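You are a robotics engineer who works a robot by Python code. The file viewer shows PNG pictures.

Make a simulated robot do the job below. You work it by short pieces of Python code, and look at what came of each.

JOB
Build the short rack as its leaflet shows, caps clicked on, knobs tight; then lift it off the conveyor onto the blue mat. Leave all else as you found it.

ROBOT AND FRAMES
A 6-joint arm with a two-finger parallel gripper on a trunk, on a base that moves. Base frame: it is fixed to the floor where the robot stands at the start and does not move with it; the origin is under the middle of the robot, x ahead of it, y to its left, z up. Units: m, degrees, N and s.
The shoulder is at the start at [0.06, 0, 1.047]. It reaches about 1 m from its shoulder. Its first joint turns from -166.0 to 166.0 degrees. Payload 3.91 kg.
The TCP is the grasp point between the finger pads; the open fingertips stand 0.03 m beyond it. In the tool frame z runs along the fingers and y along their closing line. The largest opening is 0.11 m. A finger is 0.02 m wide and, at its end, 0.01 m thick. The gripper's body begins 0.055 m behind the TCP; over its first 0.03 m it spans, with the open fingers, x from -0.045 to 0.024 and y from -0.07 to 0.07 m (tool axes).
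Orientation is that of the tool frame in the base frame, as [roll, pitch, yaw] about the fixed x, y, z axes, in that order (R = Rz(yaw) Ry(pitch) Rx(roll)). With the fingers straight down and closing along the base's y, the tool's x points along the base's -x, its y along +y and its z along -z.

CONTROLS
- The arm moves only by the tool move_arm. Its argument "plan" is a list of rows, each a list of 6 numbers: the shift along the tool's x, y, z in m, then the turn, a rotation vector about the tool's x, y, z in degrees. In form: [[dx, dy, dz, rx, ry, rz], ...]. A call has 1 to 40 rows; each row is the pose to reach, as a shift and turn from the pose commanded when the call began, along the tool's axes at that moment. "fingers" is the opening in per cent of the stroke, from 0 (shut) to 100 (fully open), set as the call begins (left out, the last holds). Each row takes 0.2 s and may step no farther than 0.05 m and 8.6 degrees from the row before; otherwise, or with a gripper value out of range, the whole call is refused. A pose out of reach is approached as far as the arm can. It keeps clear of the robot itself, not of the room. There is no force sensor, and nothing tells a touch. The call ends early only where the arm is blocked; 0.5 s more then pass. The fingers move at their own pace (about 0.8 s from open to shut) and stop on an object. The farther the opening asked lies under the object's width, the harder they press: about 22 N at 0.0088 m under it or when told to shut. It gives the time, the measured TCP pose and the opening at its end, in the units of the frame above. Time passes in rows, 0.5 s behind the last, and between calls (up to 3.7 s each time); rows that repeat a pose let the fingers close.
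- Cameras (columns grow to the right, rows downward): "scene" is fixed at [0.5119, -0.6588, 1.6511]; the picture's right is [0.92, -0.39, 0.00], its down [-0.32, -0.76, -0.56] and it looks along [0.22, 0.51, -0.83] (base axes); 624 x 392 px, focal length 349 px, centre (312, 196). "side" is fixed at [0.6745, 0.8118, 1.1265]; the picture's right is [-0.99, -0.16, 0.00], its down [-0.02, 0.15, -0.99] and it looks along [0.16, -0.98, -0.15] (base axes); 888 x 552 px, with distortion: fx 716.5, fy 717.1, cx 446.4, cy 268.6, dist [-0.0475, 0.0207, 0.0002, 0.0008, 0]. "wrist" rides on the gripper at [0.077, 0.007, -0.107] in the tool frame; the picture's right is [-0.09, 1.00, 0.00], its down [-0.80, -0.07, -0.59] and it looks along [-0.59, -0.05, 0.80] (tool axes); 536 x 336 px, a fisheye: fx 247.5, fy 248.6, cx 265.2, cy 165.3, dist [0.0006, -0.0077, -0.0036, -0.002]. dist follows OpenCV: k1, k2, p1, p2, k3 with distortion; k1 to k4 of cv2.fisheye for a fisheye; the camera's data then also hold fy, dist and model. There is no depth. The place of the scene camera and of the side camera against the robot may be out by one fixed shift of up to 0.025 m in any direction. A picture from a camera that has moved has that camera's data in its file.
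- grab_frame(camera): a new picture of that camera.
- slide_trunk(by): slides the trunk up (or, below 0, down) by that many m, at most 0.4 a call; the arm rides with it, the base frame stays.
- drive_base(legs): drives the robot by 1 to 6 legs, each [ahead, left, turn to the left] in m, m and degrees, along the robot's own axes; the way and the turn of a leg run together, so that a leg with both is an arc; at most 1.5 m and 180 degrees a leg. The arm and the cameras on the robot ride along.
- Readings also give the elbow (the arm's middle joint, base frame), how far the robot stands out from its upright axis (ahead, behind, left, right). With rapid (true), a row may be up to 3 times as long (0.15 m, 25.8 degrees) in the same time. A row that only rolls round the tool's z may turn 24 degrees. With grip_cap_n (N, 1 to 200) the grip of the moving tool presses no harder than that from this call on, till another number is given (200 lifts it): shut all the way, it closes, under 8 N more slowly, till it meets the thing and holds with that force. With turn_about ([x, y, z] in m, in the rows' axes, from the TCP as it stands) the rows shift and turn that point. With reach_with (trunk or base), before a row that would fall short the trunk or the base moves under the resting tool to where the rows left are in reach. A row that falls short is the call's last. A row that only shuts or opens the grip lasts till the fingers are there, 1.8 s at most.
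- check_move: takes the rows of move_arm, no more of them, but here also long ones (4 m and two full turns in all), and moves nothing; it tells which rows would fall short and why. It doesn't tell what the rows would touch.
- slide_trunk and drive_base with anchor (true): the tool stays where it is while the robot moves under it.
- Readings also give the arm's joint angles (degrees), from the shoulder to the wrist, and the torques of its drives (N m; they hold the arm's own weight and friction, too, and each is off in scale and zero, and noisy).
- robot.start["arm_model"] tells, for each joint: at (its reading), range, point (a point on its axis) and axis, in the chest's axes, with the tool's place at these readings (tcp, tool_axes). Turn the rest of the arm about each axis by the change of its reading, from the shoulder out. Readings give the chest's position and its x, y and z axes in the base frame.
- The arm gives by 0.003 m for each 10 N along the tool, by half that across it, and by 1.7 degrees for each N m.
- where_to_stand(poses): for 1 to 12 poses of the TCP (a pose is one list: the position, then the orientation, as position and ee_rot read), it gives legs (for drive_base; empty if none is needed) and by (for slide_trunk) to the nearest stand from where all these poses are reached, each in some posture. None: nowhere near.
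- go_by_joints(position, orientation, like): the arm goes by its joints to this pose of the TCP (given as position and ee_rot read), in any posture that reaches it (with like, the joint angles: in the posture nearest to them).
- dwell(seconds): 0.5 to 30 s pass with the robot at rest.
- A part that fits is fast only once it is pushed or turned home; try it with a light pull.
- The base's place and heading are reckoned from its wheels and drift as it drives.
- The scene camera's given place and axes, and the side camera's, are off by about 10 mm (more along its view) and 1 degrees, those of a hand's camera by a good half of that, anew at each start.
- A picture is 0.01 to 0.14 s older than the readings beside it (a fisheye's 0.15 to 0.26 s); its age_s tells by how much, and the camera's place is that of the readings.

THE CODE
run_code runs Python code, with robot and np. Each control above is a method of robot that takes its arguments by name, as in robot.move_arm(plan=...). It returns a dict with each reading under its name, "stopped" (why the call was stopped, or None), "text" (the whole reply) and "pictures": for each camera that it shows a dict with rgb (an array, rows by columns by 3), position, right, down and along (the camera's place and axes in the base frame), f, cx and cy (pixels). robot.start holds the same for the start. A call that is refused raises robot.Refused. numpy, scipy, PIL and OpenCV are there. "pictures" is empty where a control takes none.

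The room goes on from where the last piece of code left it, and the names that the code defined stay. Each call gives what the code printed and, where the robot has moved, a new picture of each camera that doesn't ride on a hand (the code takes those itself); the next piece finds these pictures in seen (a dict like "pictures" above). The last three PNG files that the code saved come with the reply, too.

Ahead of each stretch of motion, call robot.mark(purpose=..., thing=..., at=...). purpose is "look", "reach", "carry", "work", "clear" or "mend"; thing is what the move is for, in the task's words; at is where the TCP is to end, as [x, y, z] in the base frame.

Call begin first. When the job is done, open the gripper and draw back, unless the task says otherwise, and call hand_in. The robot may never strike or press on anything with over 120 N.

Request:
begin()

```text
The code runs in /workdir/runs/start0.
clock: 0.0
position: [0.4073, -0.2836, 1.1329]
ee_rot: [-179.9, 0.0, -180.0]
finger_gap: 0.1101
joint angles: [30.9, 20.4, 0.0, 82.4, 0.0, 77.1, -30.9]
joint torques: [-1.73, -21.77, -0.48, -9.86, -1.37, 0.06, 0.17]
elbow: [0.1484, -0.0533, 1.4641]
trunk travel left (down, up): [-0.462, 0.078]
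robot x, y, heading: [0.0015, 0.0019, 0.1]
stands out: [0.491, 0.28, 0.28, 0.355]
chest position: [0.0001, -0.0011, 1.0464]
chest axes: [[1.0, 0.0, -0.0006], [0.0, 1.0, 0.0007], [0.0006, -0.0007, 1.0]]
at 0 s; pictures: scene, side
```

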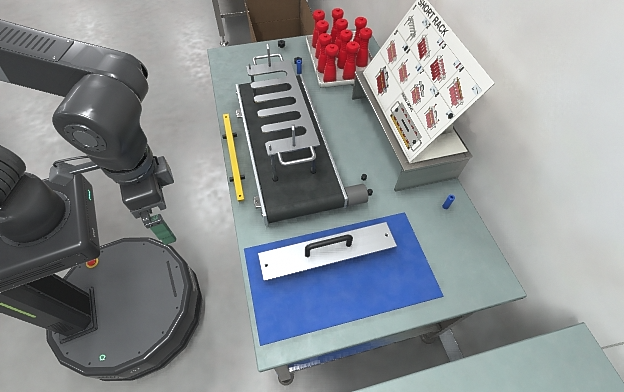

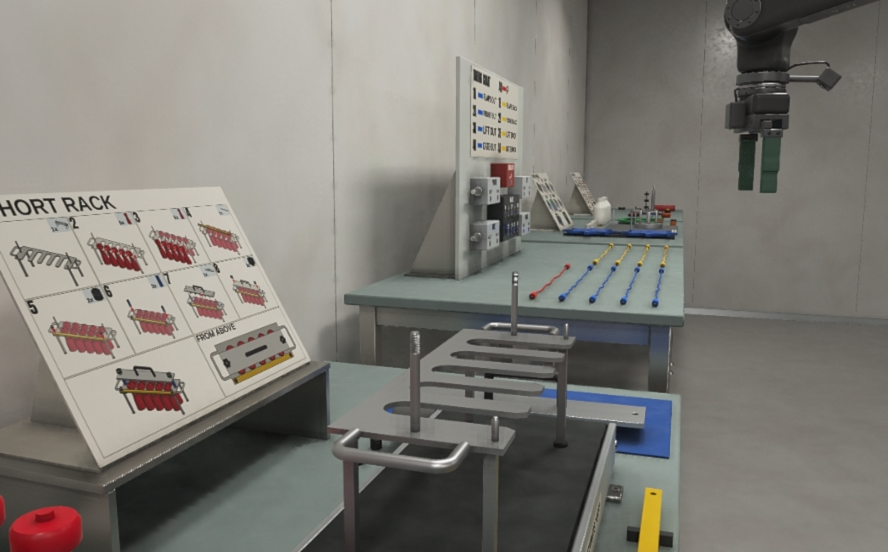

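```python
import cv2, json
from PIL import Image
print(robot.start.keys())
for k,v in robot.start.items():
    if k not in('pictures',): print(k, v)
for k,p in robot.start['pictures'].items():
    print(k,{a:b for a,b in p.items() if a!='rgb'})
def save(name,rgb,s=1,box=None):
    im=Image.fromarray(np.asarray(rgb).astype(np.uint8))
    if box: im=im.crop(box)
    im=im.resize((int(im.width*s),int(im.height*s)),Image.LANCZOS); im.save(name)
P=robot.start['pictures']
save('a.png',P['scene']['rgb'],4,(190,0,530,250))
save('b.png',P['side']['rgb'],4,(0,170,340,480))
r=robot.grab_frame(camera='wrist')
print({a:b for a,b in r['pictures']['wrist'].items() if a!='rgb'})
save('c.png',r['pictures']['wrist']['rgb'],2)
```

```text
dict_keys(['stopped', 'text', 'clock', 'position', 'ee_rot', 'finger_gap', 'joint angles', 'joint torques', 'elbow', 'trunk travel left (down, up)', 'robot x, y, heading', 'stands out', 'chest position', 'chest axes', 'pictures', 'arm_model'])
stopped None
text clock: 0.0
position: [0.4073, -0.2836, 1.1329]
ee_rot: [-179.9, 0.0, -180.0]
finger_gap: 0.1101
joint angles: [30.9, 20.4, 0.0, 82.4, 0.0, 77.1, -30.9]
joint torques: [-1.73, -21.77, -0.48, -9.86, -1.37, 0.06, 0.17]
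elbow: [0.1484, -0.0533, 1.4641]
trunk travel left (down, up): [-0.462, 0.078]
robot x, y, heading: [0.0015, 0.0019, 0.1]
stands out: [0.491, 0.28, 0.28, 0.355]
chest position: [0.0001, -0.0011, 1.0464]
chest axes: [[1.0, 0.0, -0.0006], [0.0, 1.0, 0.0007], [0.0006, -0.0007, 1.0]]
clock 0.0
position [0.4073, -0.2836, 1.1329]
ee_rot [-179.9, 0.0, -180.0]
finger_gap 0.1101
joint angles [30.9, 20.4, 0.0, 82.4, 0.0, 77.1, -30.9]
joint torques [-1.73, -21.77, -0.48, -9.86, -1.37, 0.06, 0.17]
elbow [0.1484, -0.0533, 1.4641]
trunk travel left (down, up) [-0.462, 0.078]
robot x, y, heading [0.0015, 0.0019, 0.1]
stands out [0.491, 0.28, 0.28, 0.355]
chest position [0.0001, -0.0011, 1.0464]
chest axes [[1.0, 0.0, -0.0006], [0.0, 1.0, 0.0007], [0.0006, -0.0007, 1.0]]
arm_model {'at': [30.94, 20.44, 0.0, 82.42, 0.0, 77.13, -30.94], 'range': [[-164.0, 164.0], [-84.0, 118.0], [0.0, 0.0], [2.0, 152.0], [-164.0, 164.0], [-115.0, 115.0], [-172.0, 172.0]], 'point': [[0.0595, 0.0006, -0.1798], [0.0594, 0.0008, 0.0002], [0.098, -0.0223, 0.1211], [0.1478, -0.052, 0.4206], [0.2346, -0.1041, 0.3463], [0.4059, -0.2827, 0.2921], [0.4059, -0.2827, 0.2221]], 'axis': [[0.0006, -0.0007, -1.0], [0.5141, 0.8577, -0.0004], [0.0, 0.0, 0.0], [0.5141, 0.8577, -0.0004], [0.8363, -0.5014, -0.2218], [0.5141, 0.8577, -0.0004], [0.0006, -0.0008, -1.0]], 'slides': [False, False, False, False, False, False, False], 'tcp': [0.406, -0.2828, 0.0871], 'tool_axes': [[-1.0, 0.0, -0.0006], [0.0, 1.0, -0.0008], [0.0006, -0.0008, -1.0]]}
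scene {'position': array([ 0.5119, -0.6588,  1.6511]), 'right': array([ 0.9204, -0.391 ,  0.    ]), 'down': array([-0.3248, -0.7647, -0.5565]), 'along': array([ 0.2176,  0.5122, -0.8308]), 'f': 349.3, 'cx': 312.0, 'cy': 196.0, 'age_s': 0.065}
wrist {'position': array([ 0.33  , -0.2797,  1.2399]), 'right': array([8.820e-02, 9.961e-01, 2.000e-04]), 'down': array([ 0.8011, -0.071 ,  0.5942]), 'along': array([ 0.592 , -0.0522, -0.8042]), 'f': 247.5, 'cx': 265.2, 'cy': 165.3, 'fy': 248.6, 'dist': array([ 0.0006, -0.0077, -0.0036, -0.002 ]), 'model': 'fisheye', 'age_s': 0.189}
side {'position': array([0.6745, 0.8118, 1.1265]), 'right': array([-0.9872, -0.1593,  0.    ]), 'down': array([-0.0239,  0.148 , -0.9887]), 'along': array([ 0.1575, -0.9761, -0.1499]), 'f': 716.5, 'cx': 446.4, 'cy': 268.6, 'fy': 717.1, 'dist': array([-0.0475,  0.0207,  0.0002,  0.0008,  0.    ]), 'model': 'radial', 'age_s': 0.116}
{'position': array([ 0.33  , -0.2797,  1.2399]), 'right': array([8.820e-02, 9.961e-01, 2.000e-04]), 'down': array([ 0.8011, -0.071 ,  0.5942]), 'along': array([ 0.592 , -0.0522, -0.8042]), 'f': 247.5, 'cx': 265.2, 'cy': 165.3, 'fy': 248.6, 'dist': array([ 0.0006, -0.0077, -0.0036, -0.002 ]), 'model': 'fisheye', 'age_s': 0.189}
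at 0 s; pictures: a.png, b.png, c.png
```

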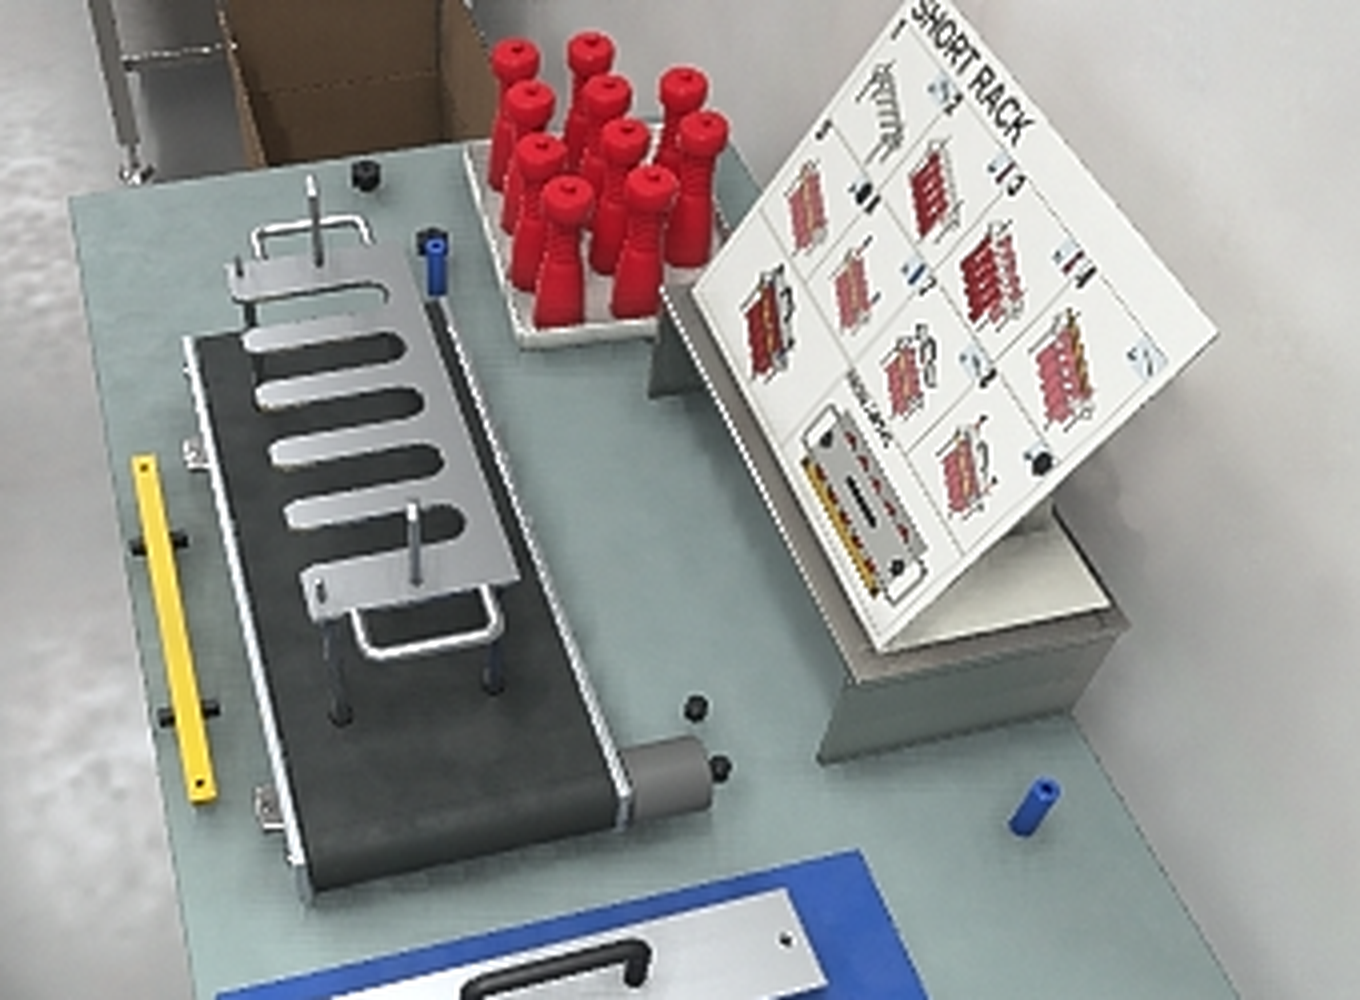

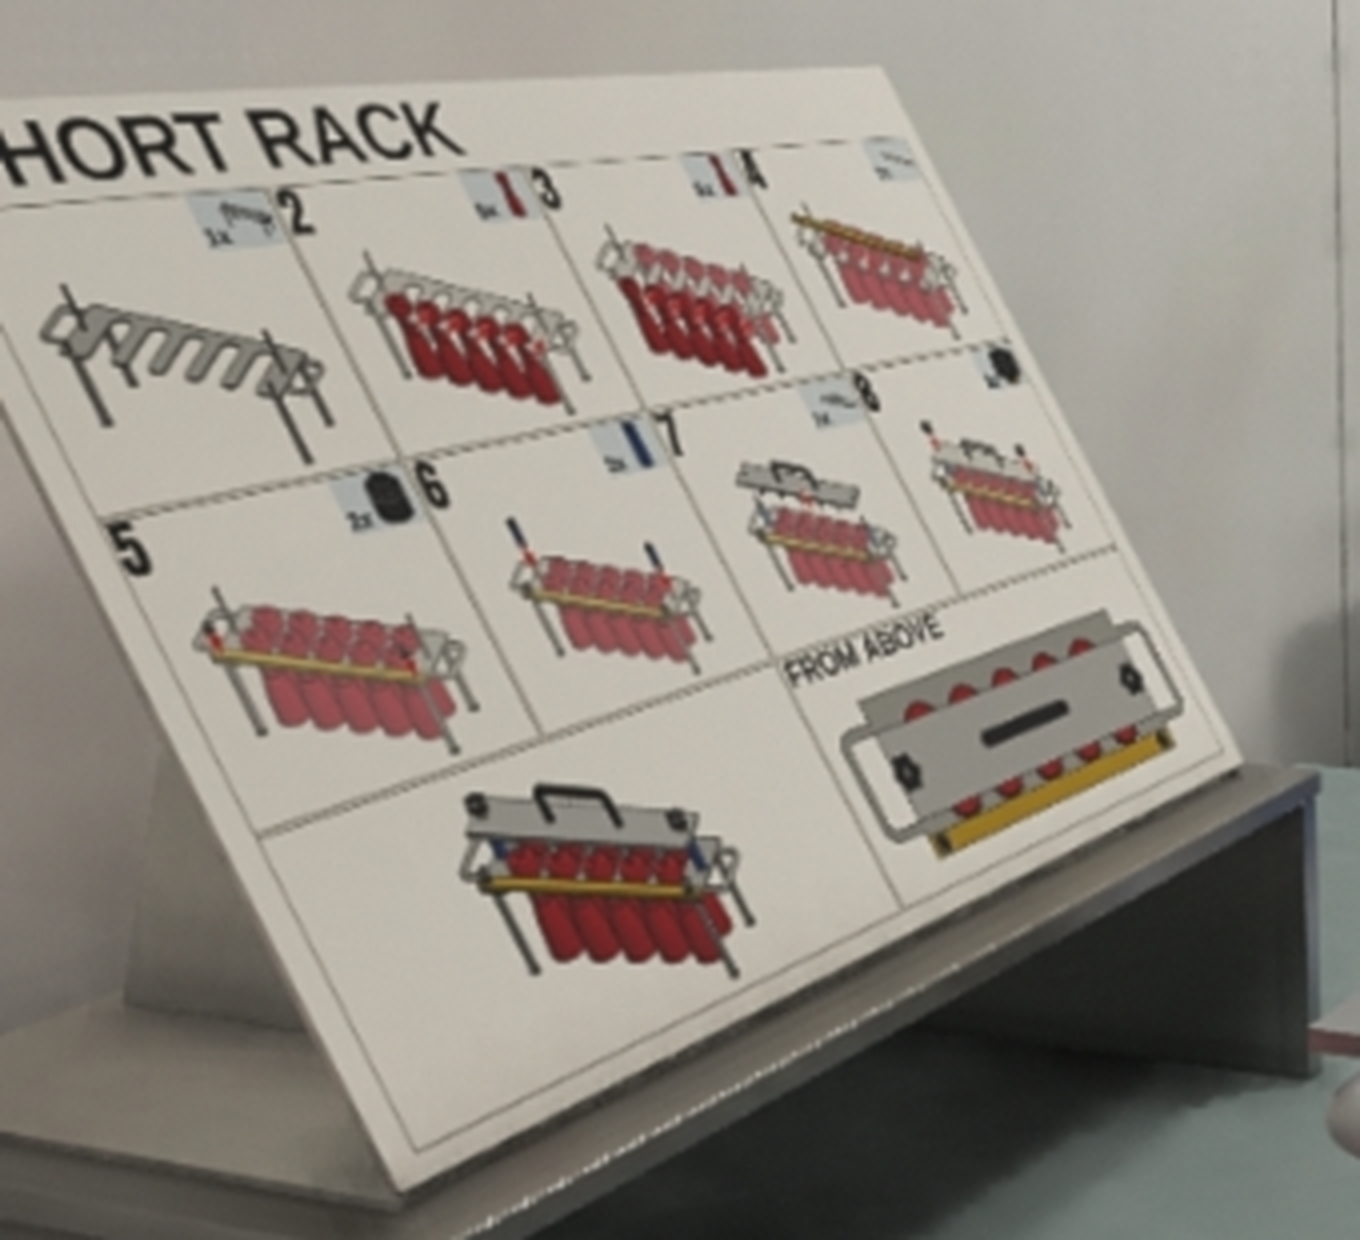

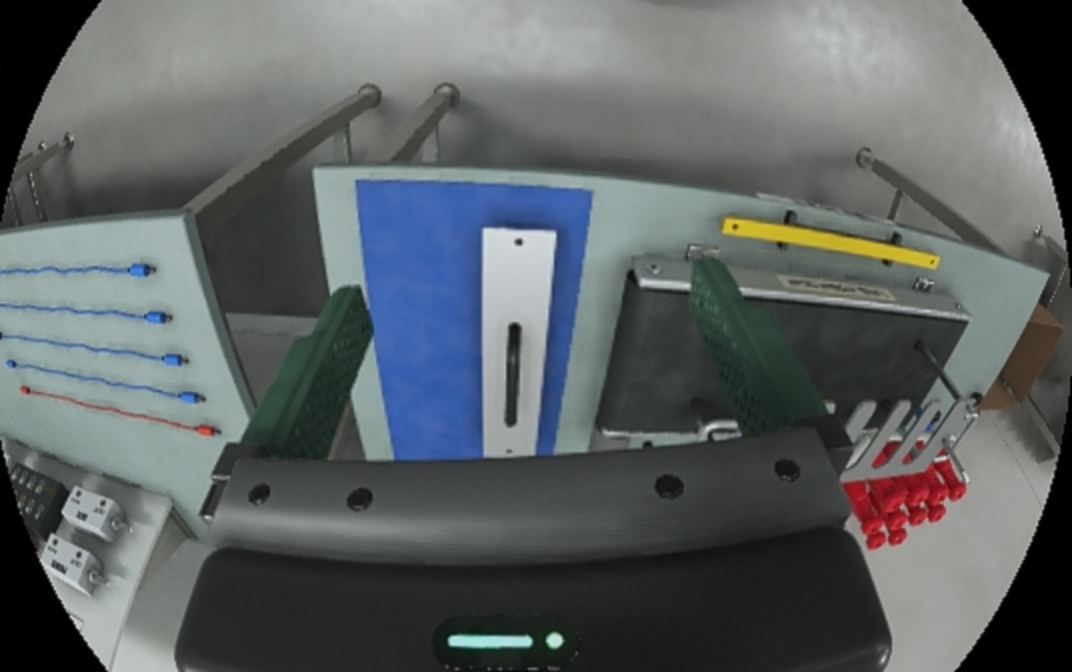

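```python
from scipy.spatial.transform import Rotation as Rot
def avg(cam,n=8):
    fr=[robot.grab_frame(camera=cam)['pictures'][cam] for i in range(n)]
    p=dict(fr[-1]); p['rgb']=np.mean([f['rgb'].astype(float) for f in fr],0); 
    p['sd']=np.std([f['rgb'].astype(float) for f in fr],0).mean()
    return p
S0=avg('scene'); D0=avg('side'); W0=avg('wrist')
print(S0['sd'],D0['sd'],W0['sd'])
def camR(p): return np.array([p['right'],p['down'],p['along']],float)
def ray(p,uv):
    uv=np.array(uv,float).reshape(-1,1,2)
    K=np.array([[p['f'],0,p['cx']],[0,p.get('fy',p['f']),p['cy']],[0,0,1]])
    m=p.get('model')
    if m=='fisheye': n=cv2.fisheye.undistortPoints(uv,K,np.array(p['dist'],float))
    elif m=='radial': n=cv2.undistortPoints(uv,K,np.array(p['dist'],float))
    else: n=cv2.undistortPoints(uv,K,None)
    n=n.reshape(-1,2); d=np.c_[n,np.ones(len(n))]@camR(p)
    return d/np.linalg.norm(d,axis=1,keepdims=True)
def proj(p,X):
    X=np.array(X,float).reshape(-1,3); c=(X-p['position'])@camR(p).T
    fx,fy=p['f'],p.get('fy',p['f']); m=p.get('model')
    if m=='fisheye':
        r=np.hypot(c[:,0],c[:,1]); th=np.arctan2(r,c[:,2]); k=p['dist']
        td=th*(1+k[0]*th**2+k[1]*th**4+k[2]*th**6+k[3]*th**8)
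        x=c[:,0]/np.maximum(r,1e-9)*td; y=c[:,1]/np.maximum(r,1e-9)*td
    else:
        x=c[:,0]/c[:,2]; y=c[:,1]/c[:,2]
        if m=='radial':
            k=p['dist']; r2=x*x+y*y; g=1+k[0]*r2+k[1]*r2**2+k[4]*r2**3
            x,y=x*g+2*k[2]*x*y+k[3]*(r2+2*x*x), y*g+k[2]*(r2+2*y*y)+2*k[3]*x*y
    return np.c_[fx*x+p['cx'],fy*y+p['cy']]
def onz(p,uv,z):
    d=ray(p,uv); t=(z-p['position'][2])/d[:,2]
    return p['position']+d*t[:,None]
def tri(*obs):
    A=np.zeros((3,3));b=np.zeros(3)
    for p,uv in obs:
        d=ray(p,uv)[0]; M=np.eye(3)-np.outer(d,d); A+=M; b+=M@p['position']
    X=np.linalg.solve(A,b)
    return X,[np.round(proj(p,X)[0]-uv,1) for p,uv in obs]
np.set_printoptions(precision=4,suppress=True)
# rectify leaflet
src=np.float32([[-28,198],[220,187],[311,362],[100,467]])
dst=np.float32([[0,0],[1600,0],[1600,1200],[0,1200]])
H=cv2.getPerspectiveTransform(src,dst)
im=cv2.warpPerspective(D0['rgb'].astype(np.float32),H,(1600,1200),flags=cv2.INTER_CUBIC)
save('a.png',np.clip(im*1.2,0,255))
def crop(name,p,box,s,grid=None,gain=1.0,gamma=1.0):
    x0,y0,x1,y1=box
    rgb=np.clip(255*(np.clip(np.asarray(p['rgb'],float)*gain/255,0,1))**gamma,0,255).astype(np.float32)
    M=np.array([[s,0,-x0*s],[0,s,-y0*s]],float)   # output px = (u-x0)*s
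    im=cv2.warpAffine(rgb,M,(int((x1-x0)*s),int((y1-y0)*s)),flags=cv2.INTER_CUBIC)
    im=np.clip(im,0,255).astype(np.uint8).copy()
    if grid:
        for u in range(int(np.ceil(x0/grid))*grid,x1,grid):
            cv2.line(im,(int((u-x0)*s),0),(int((u-x0)*s),8),(255,255,0),1); cv2.putText(im,str(u),(int((u-x0)*s)+2,20),0,0.4,(255,255,0),1)
        for v in range(int(np.ceil(y0/grid))*grid,y1,grid):
            cv2.line(im,(0,int((v-y0)*s)),(8,int((v-y0)*s)),(255,255,0),1); cv2.putText(im,str(v),(10,int((v-y0)*s)+4),0,0.4,(255,255,0),1)
    if name: Image.fromarray(im).save(name)
    return im
crop('b.png',D0,(300,250,700,552),3.5,20)
crop('c.png',S0,(200,0,400,200),7,10)
```

```text
0.7433170168475046 0.6911300607839092 4.998400010017793
at 0 s; pictures: a.png, b.png, c.png
```

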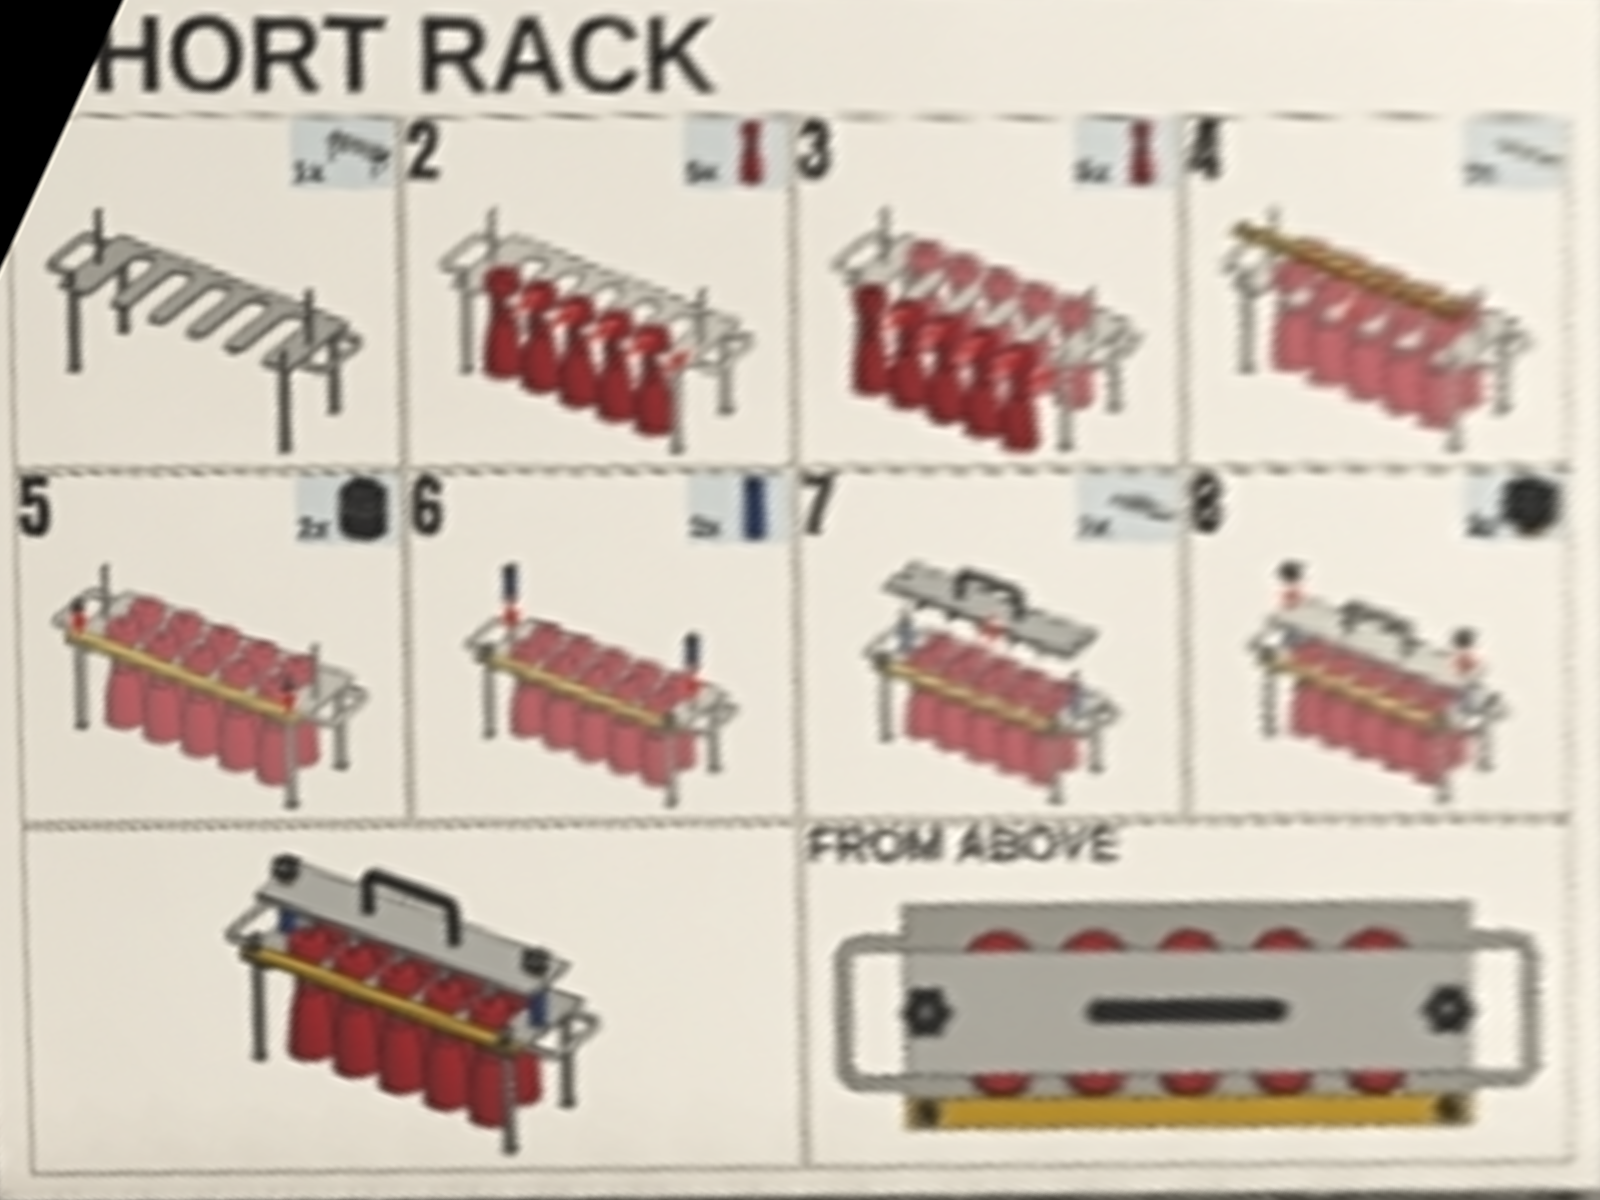

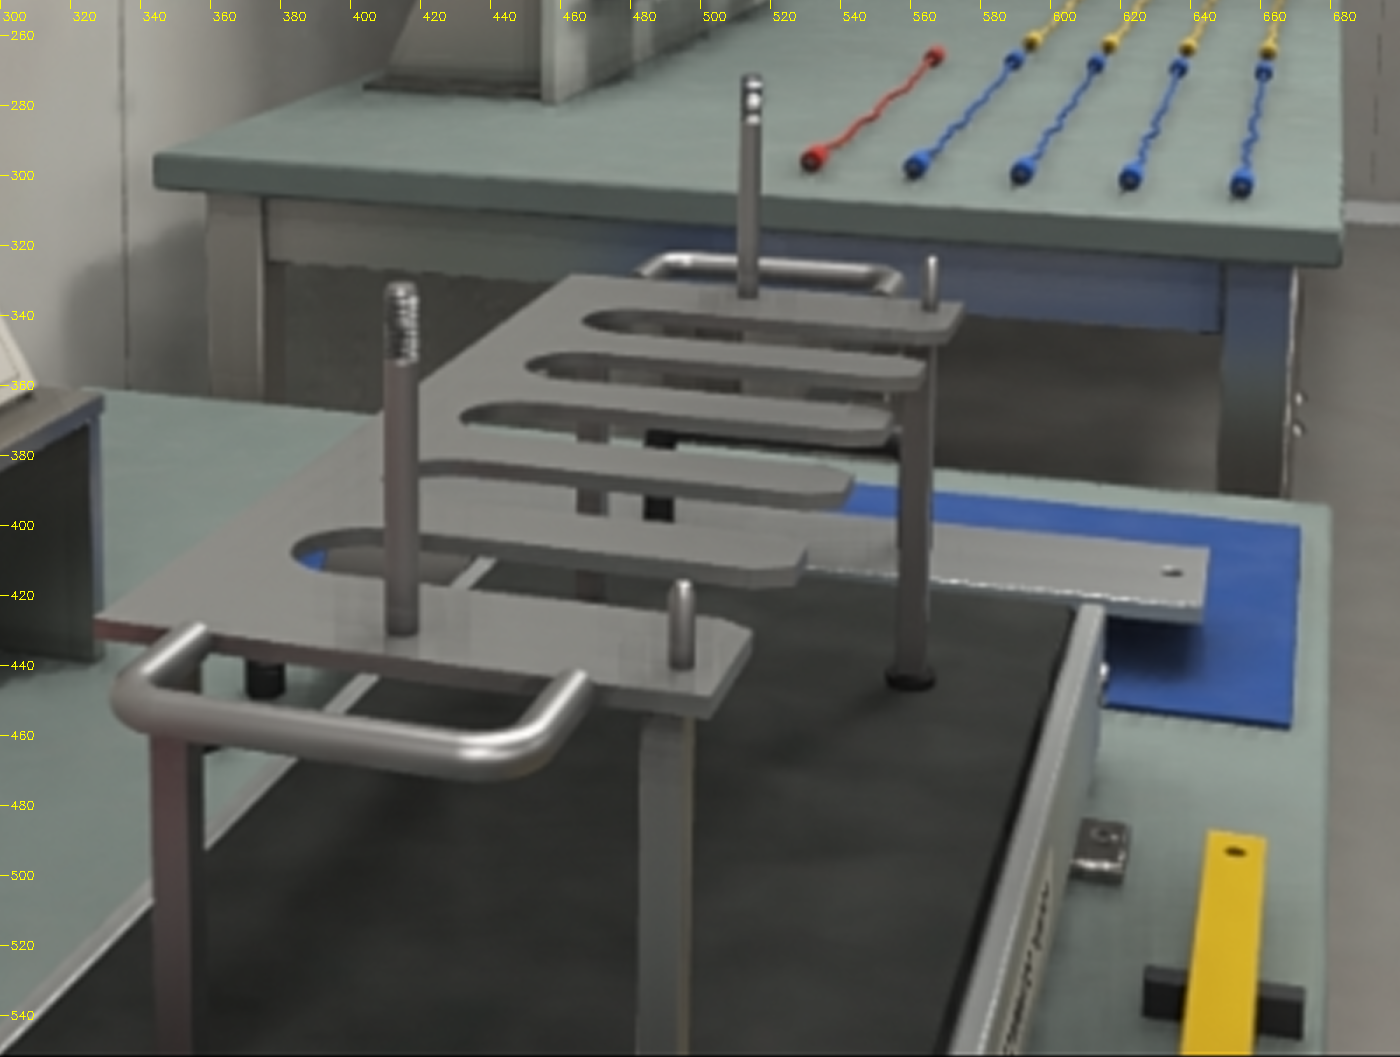

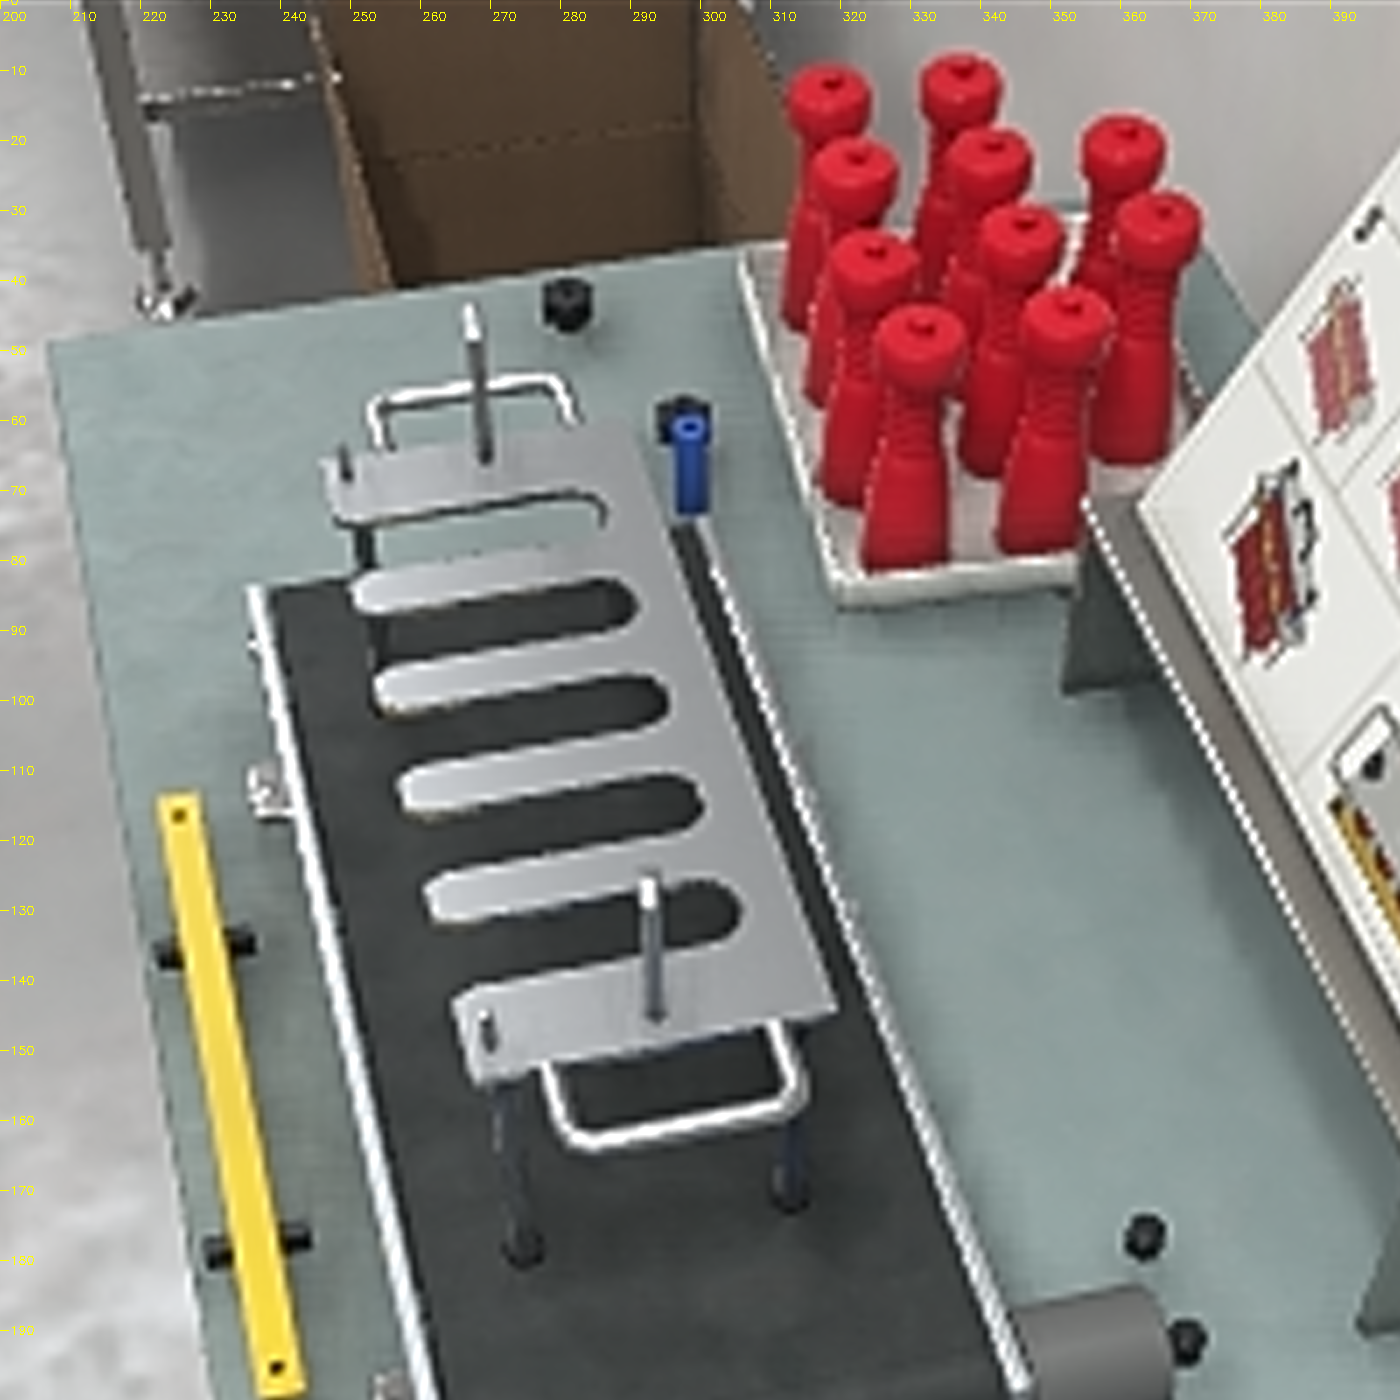

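```python
F={
'studL_top':((267.2,43.5),(414.5,331.5)),
'studL_base':((269.5,65.5),(414.8,430.5)),
'studR_top':((292.7,125),(514.7,271.5)),
'studR_base':((293.8,145.3),(513.8,334.5)),
'pinL_top':((249.2,63.5),(495,416)),
'pinL_base':((249.6,68.3),(494.7,440)),
'pinR_top':((269.5,144.5),(566.5,323.3)),
'pinR_base':((270,149.7),(566,338)),
'footFR':((274.7,178.5),(560,445)),
'barhole_R':((239.6,195.2),(653,493.3)),
'platehole':((266.3,265),(635,413.3)),
'plate_cornerBR':((319.3,144),(463,328.5)),
'table_c':((258.5,371),(680,394.5)),
'mat_c':((245.3,249),(668.5,457.3)),
'mat_c2':((259.5,346),(671,400)),
}
for k,(a,b) in F.items():
    print(k,*tri((S0,a),(D0,b)))
crop('a.png',W0,(330,80,536,290),6,10,gamma=0.8)
crop('b.png',S0,(230,170,480,380),5.5,10)
crop('c.png',D0,(660,0,888,220),5,20,gamma=0.7)
```

```text
studL_top [0.7764 0.3245 1.006 ] [array([-0.1,  0.1]), array([-0.4, -0.2])]
studL_base [0.776  0.3208 0.9299] [array([ 0.3, -0.2]), array([1.6, 0.7])]
studR_top [ 0.7265 -0.0285  0.9954] [array([ 0.6, -0.4]), array([1.4, 0.5])]
studR_base [ 0.726  -0.0297  0.9186] [array([ 0.7, -0.4]), array([1.8, 0.6])]
pinL_top [0.7142 0.332  0.9483] [array([ 0.9, -0.5]), array([4.5, 1.4])]
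pinL_base [0.7135 0.3322 0.9305] [array([ 1.1, -0.5]), array([5.5, 1.7])]
pinR_top [ 0.6623 -0.0173  0.9373] [array([ 1.3, -0.5]), array([3.4, 0.7])]
pinR_base [ 0.6617 -0.0196  0.919 ] [array([ 1.6, -0.6]), array([3.9, 0.8])]
footFR [ 0.664  -0.0204  0.7859] [array([ 1.8, -0.7]), array([4.9, 1. ])]
barhole_R [ 0.551  -0.006   0.7392] [array([ 2.8, -0.6]), array([7.8, 0.5])]
platehole [ 0.5502 -0.2626  0.7455] [array([ 2.3, -0.6]), array([4.4, 0.3])]
plate_cornerBR [ 0.7923 -0.0531  0.9183] [array([ 0.3, -0.2]), array([0.7, 0.3])]
table_c [ 0.4451 -0.4983  0.7028] [array([ 2.8, -0.8]), array([ 3.8, -0. ])]
mat_c [ 0.5107 -0.1776  0.7136] [array([ 2.2, -0.5]), array([4.8, 0.2])]
mat_c2 [ 0.4672 -0.4463  0.7087] [array([ 3.3, -0.9]), array([4.9, 0. ])]
at 0 s; pictures: a.png, b.png, c.png
```

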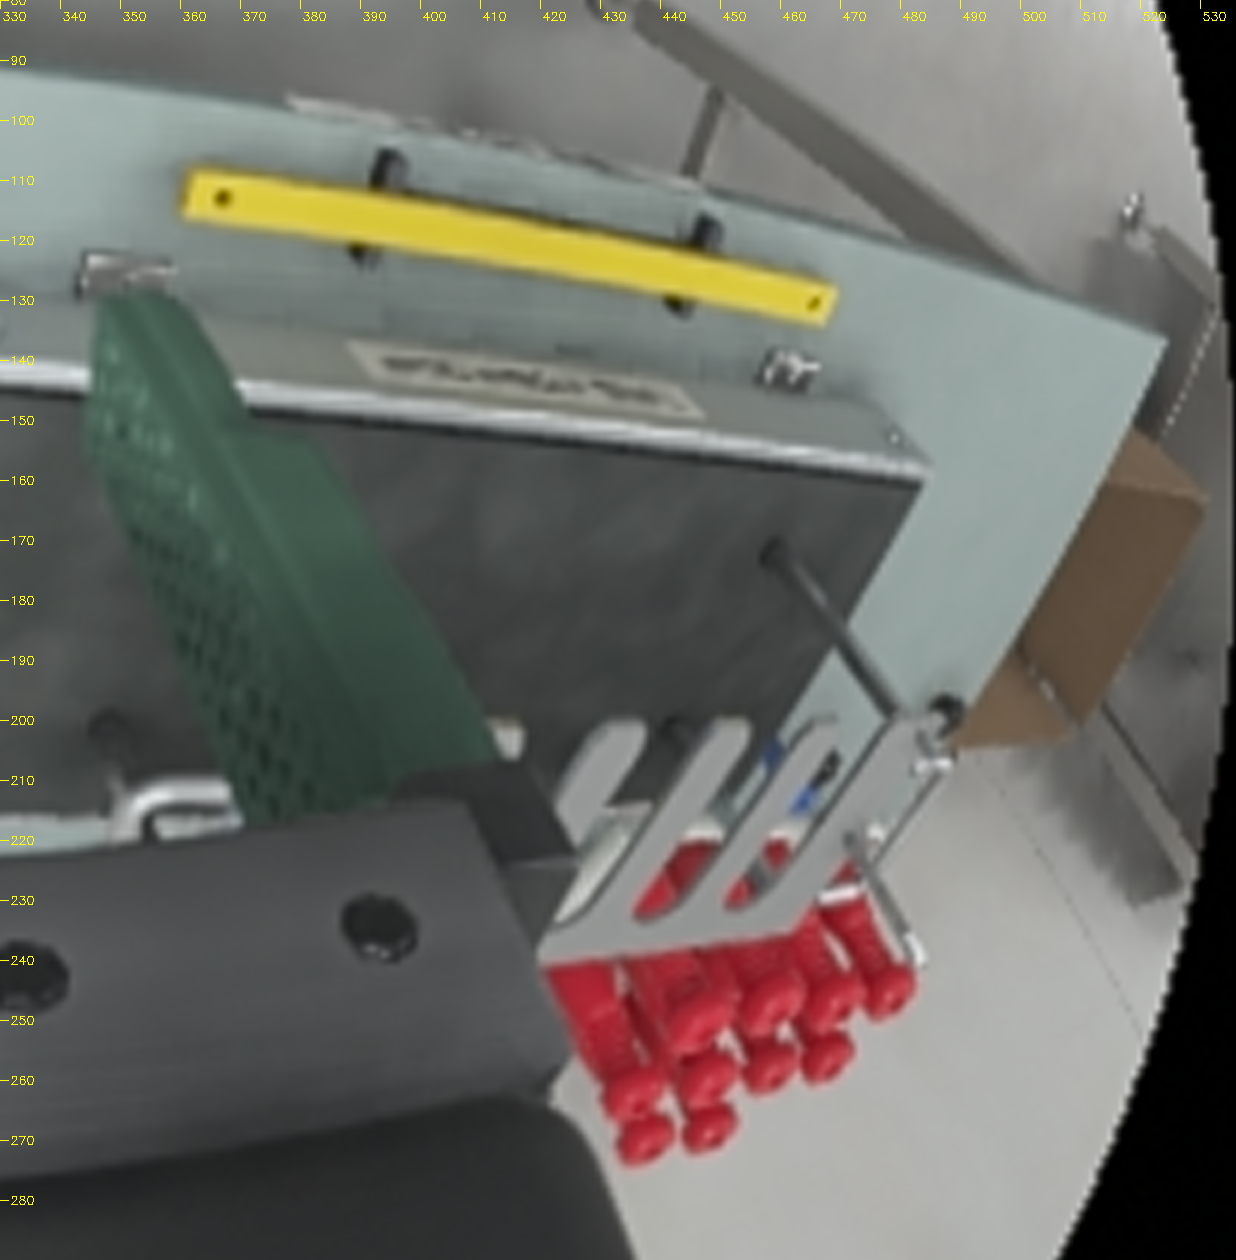

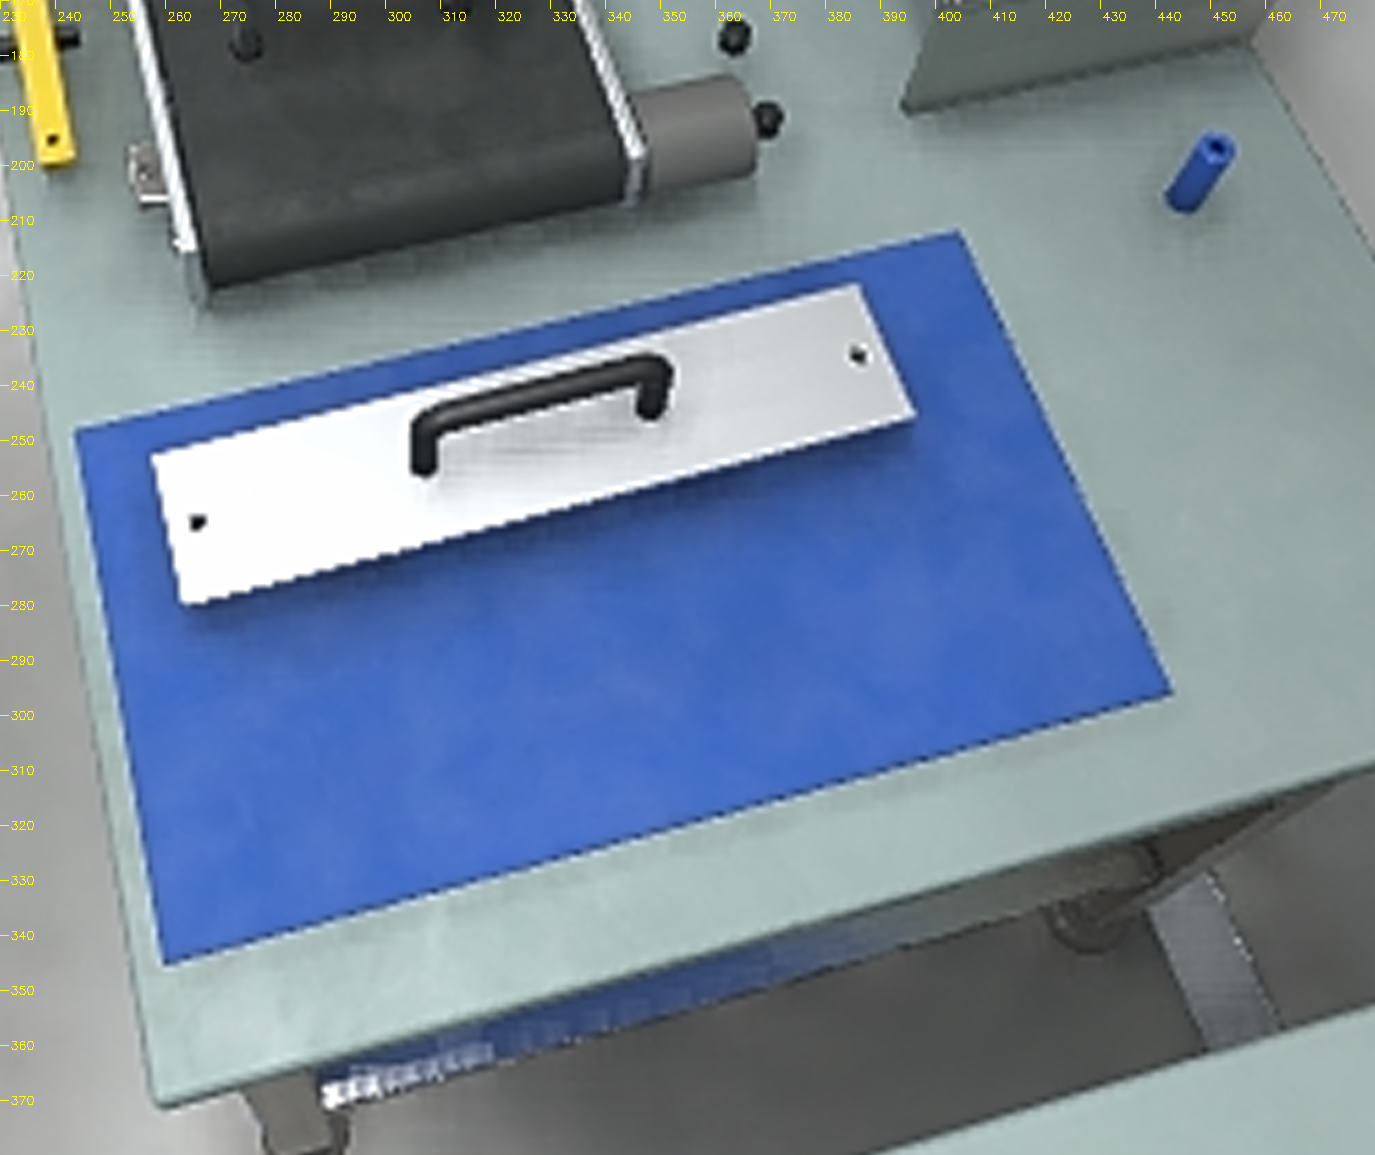

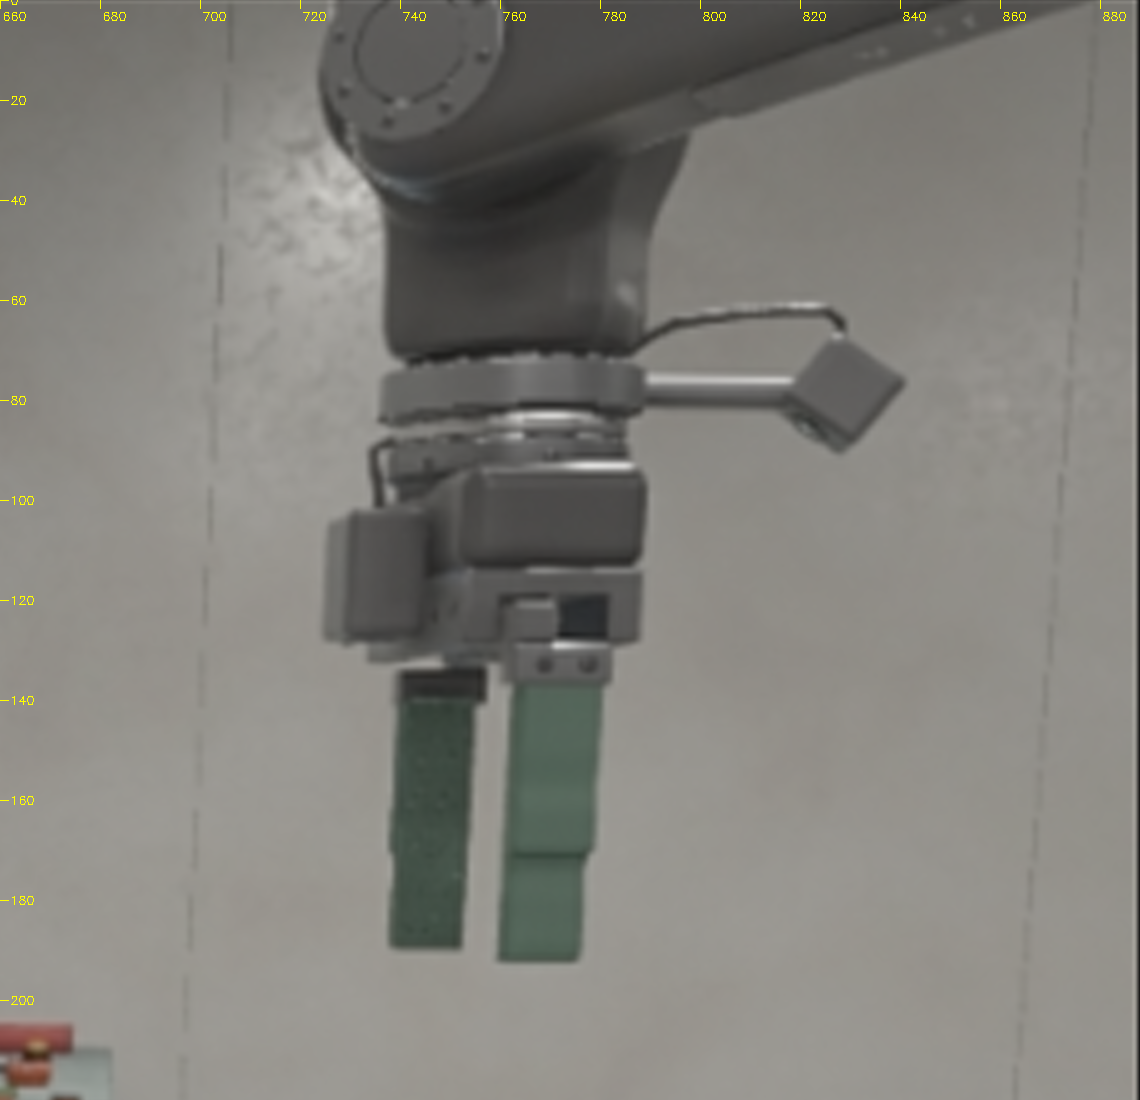

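```python
crop('a.png',S0,(100,140,220,270),10,10,gamma=0.7)
crop('b.png',W0,(130,70,400,250),5.5,10,gamma=0.9)
crop('c.png',S0,(0,150,260,392),5,10,gamma=0.7)
def pose(r): return np.array(r['position'],float),Rot.from_euler('xyz',r['ee_rot'],degrees=True).as_matrix()
p0,R0=pose(robot.start)
for sy in(-1,1):
  for sx in(-1,1):
    X=p0+R0@np.array([sx*.01,sy*.055,.03]); print(sx,sy,proj(S0,X),proj(D0,X),proj(W0,X))
```

```text
-1 -1 [[188.1805 249.0455]] [[732.852 176.271]] [[190.9214 154.7383]]
1 -1 [[176.4566 253.2512]] [[746.4814 176.3751]] [[183.5159 129.1828]]
-1 1 [[175.9298 199.6883]] [[751.2917 178.1976]] [[352.1099 142.6995]]
1 1 [[165.1417 203.1989]] [[766.4456 178.3209]] [[354.966  115.7785]]
at 0 s; pictures: a.png, b.png, c.png
```

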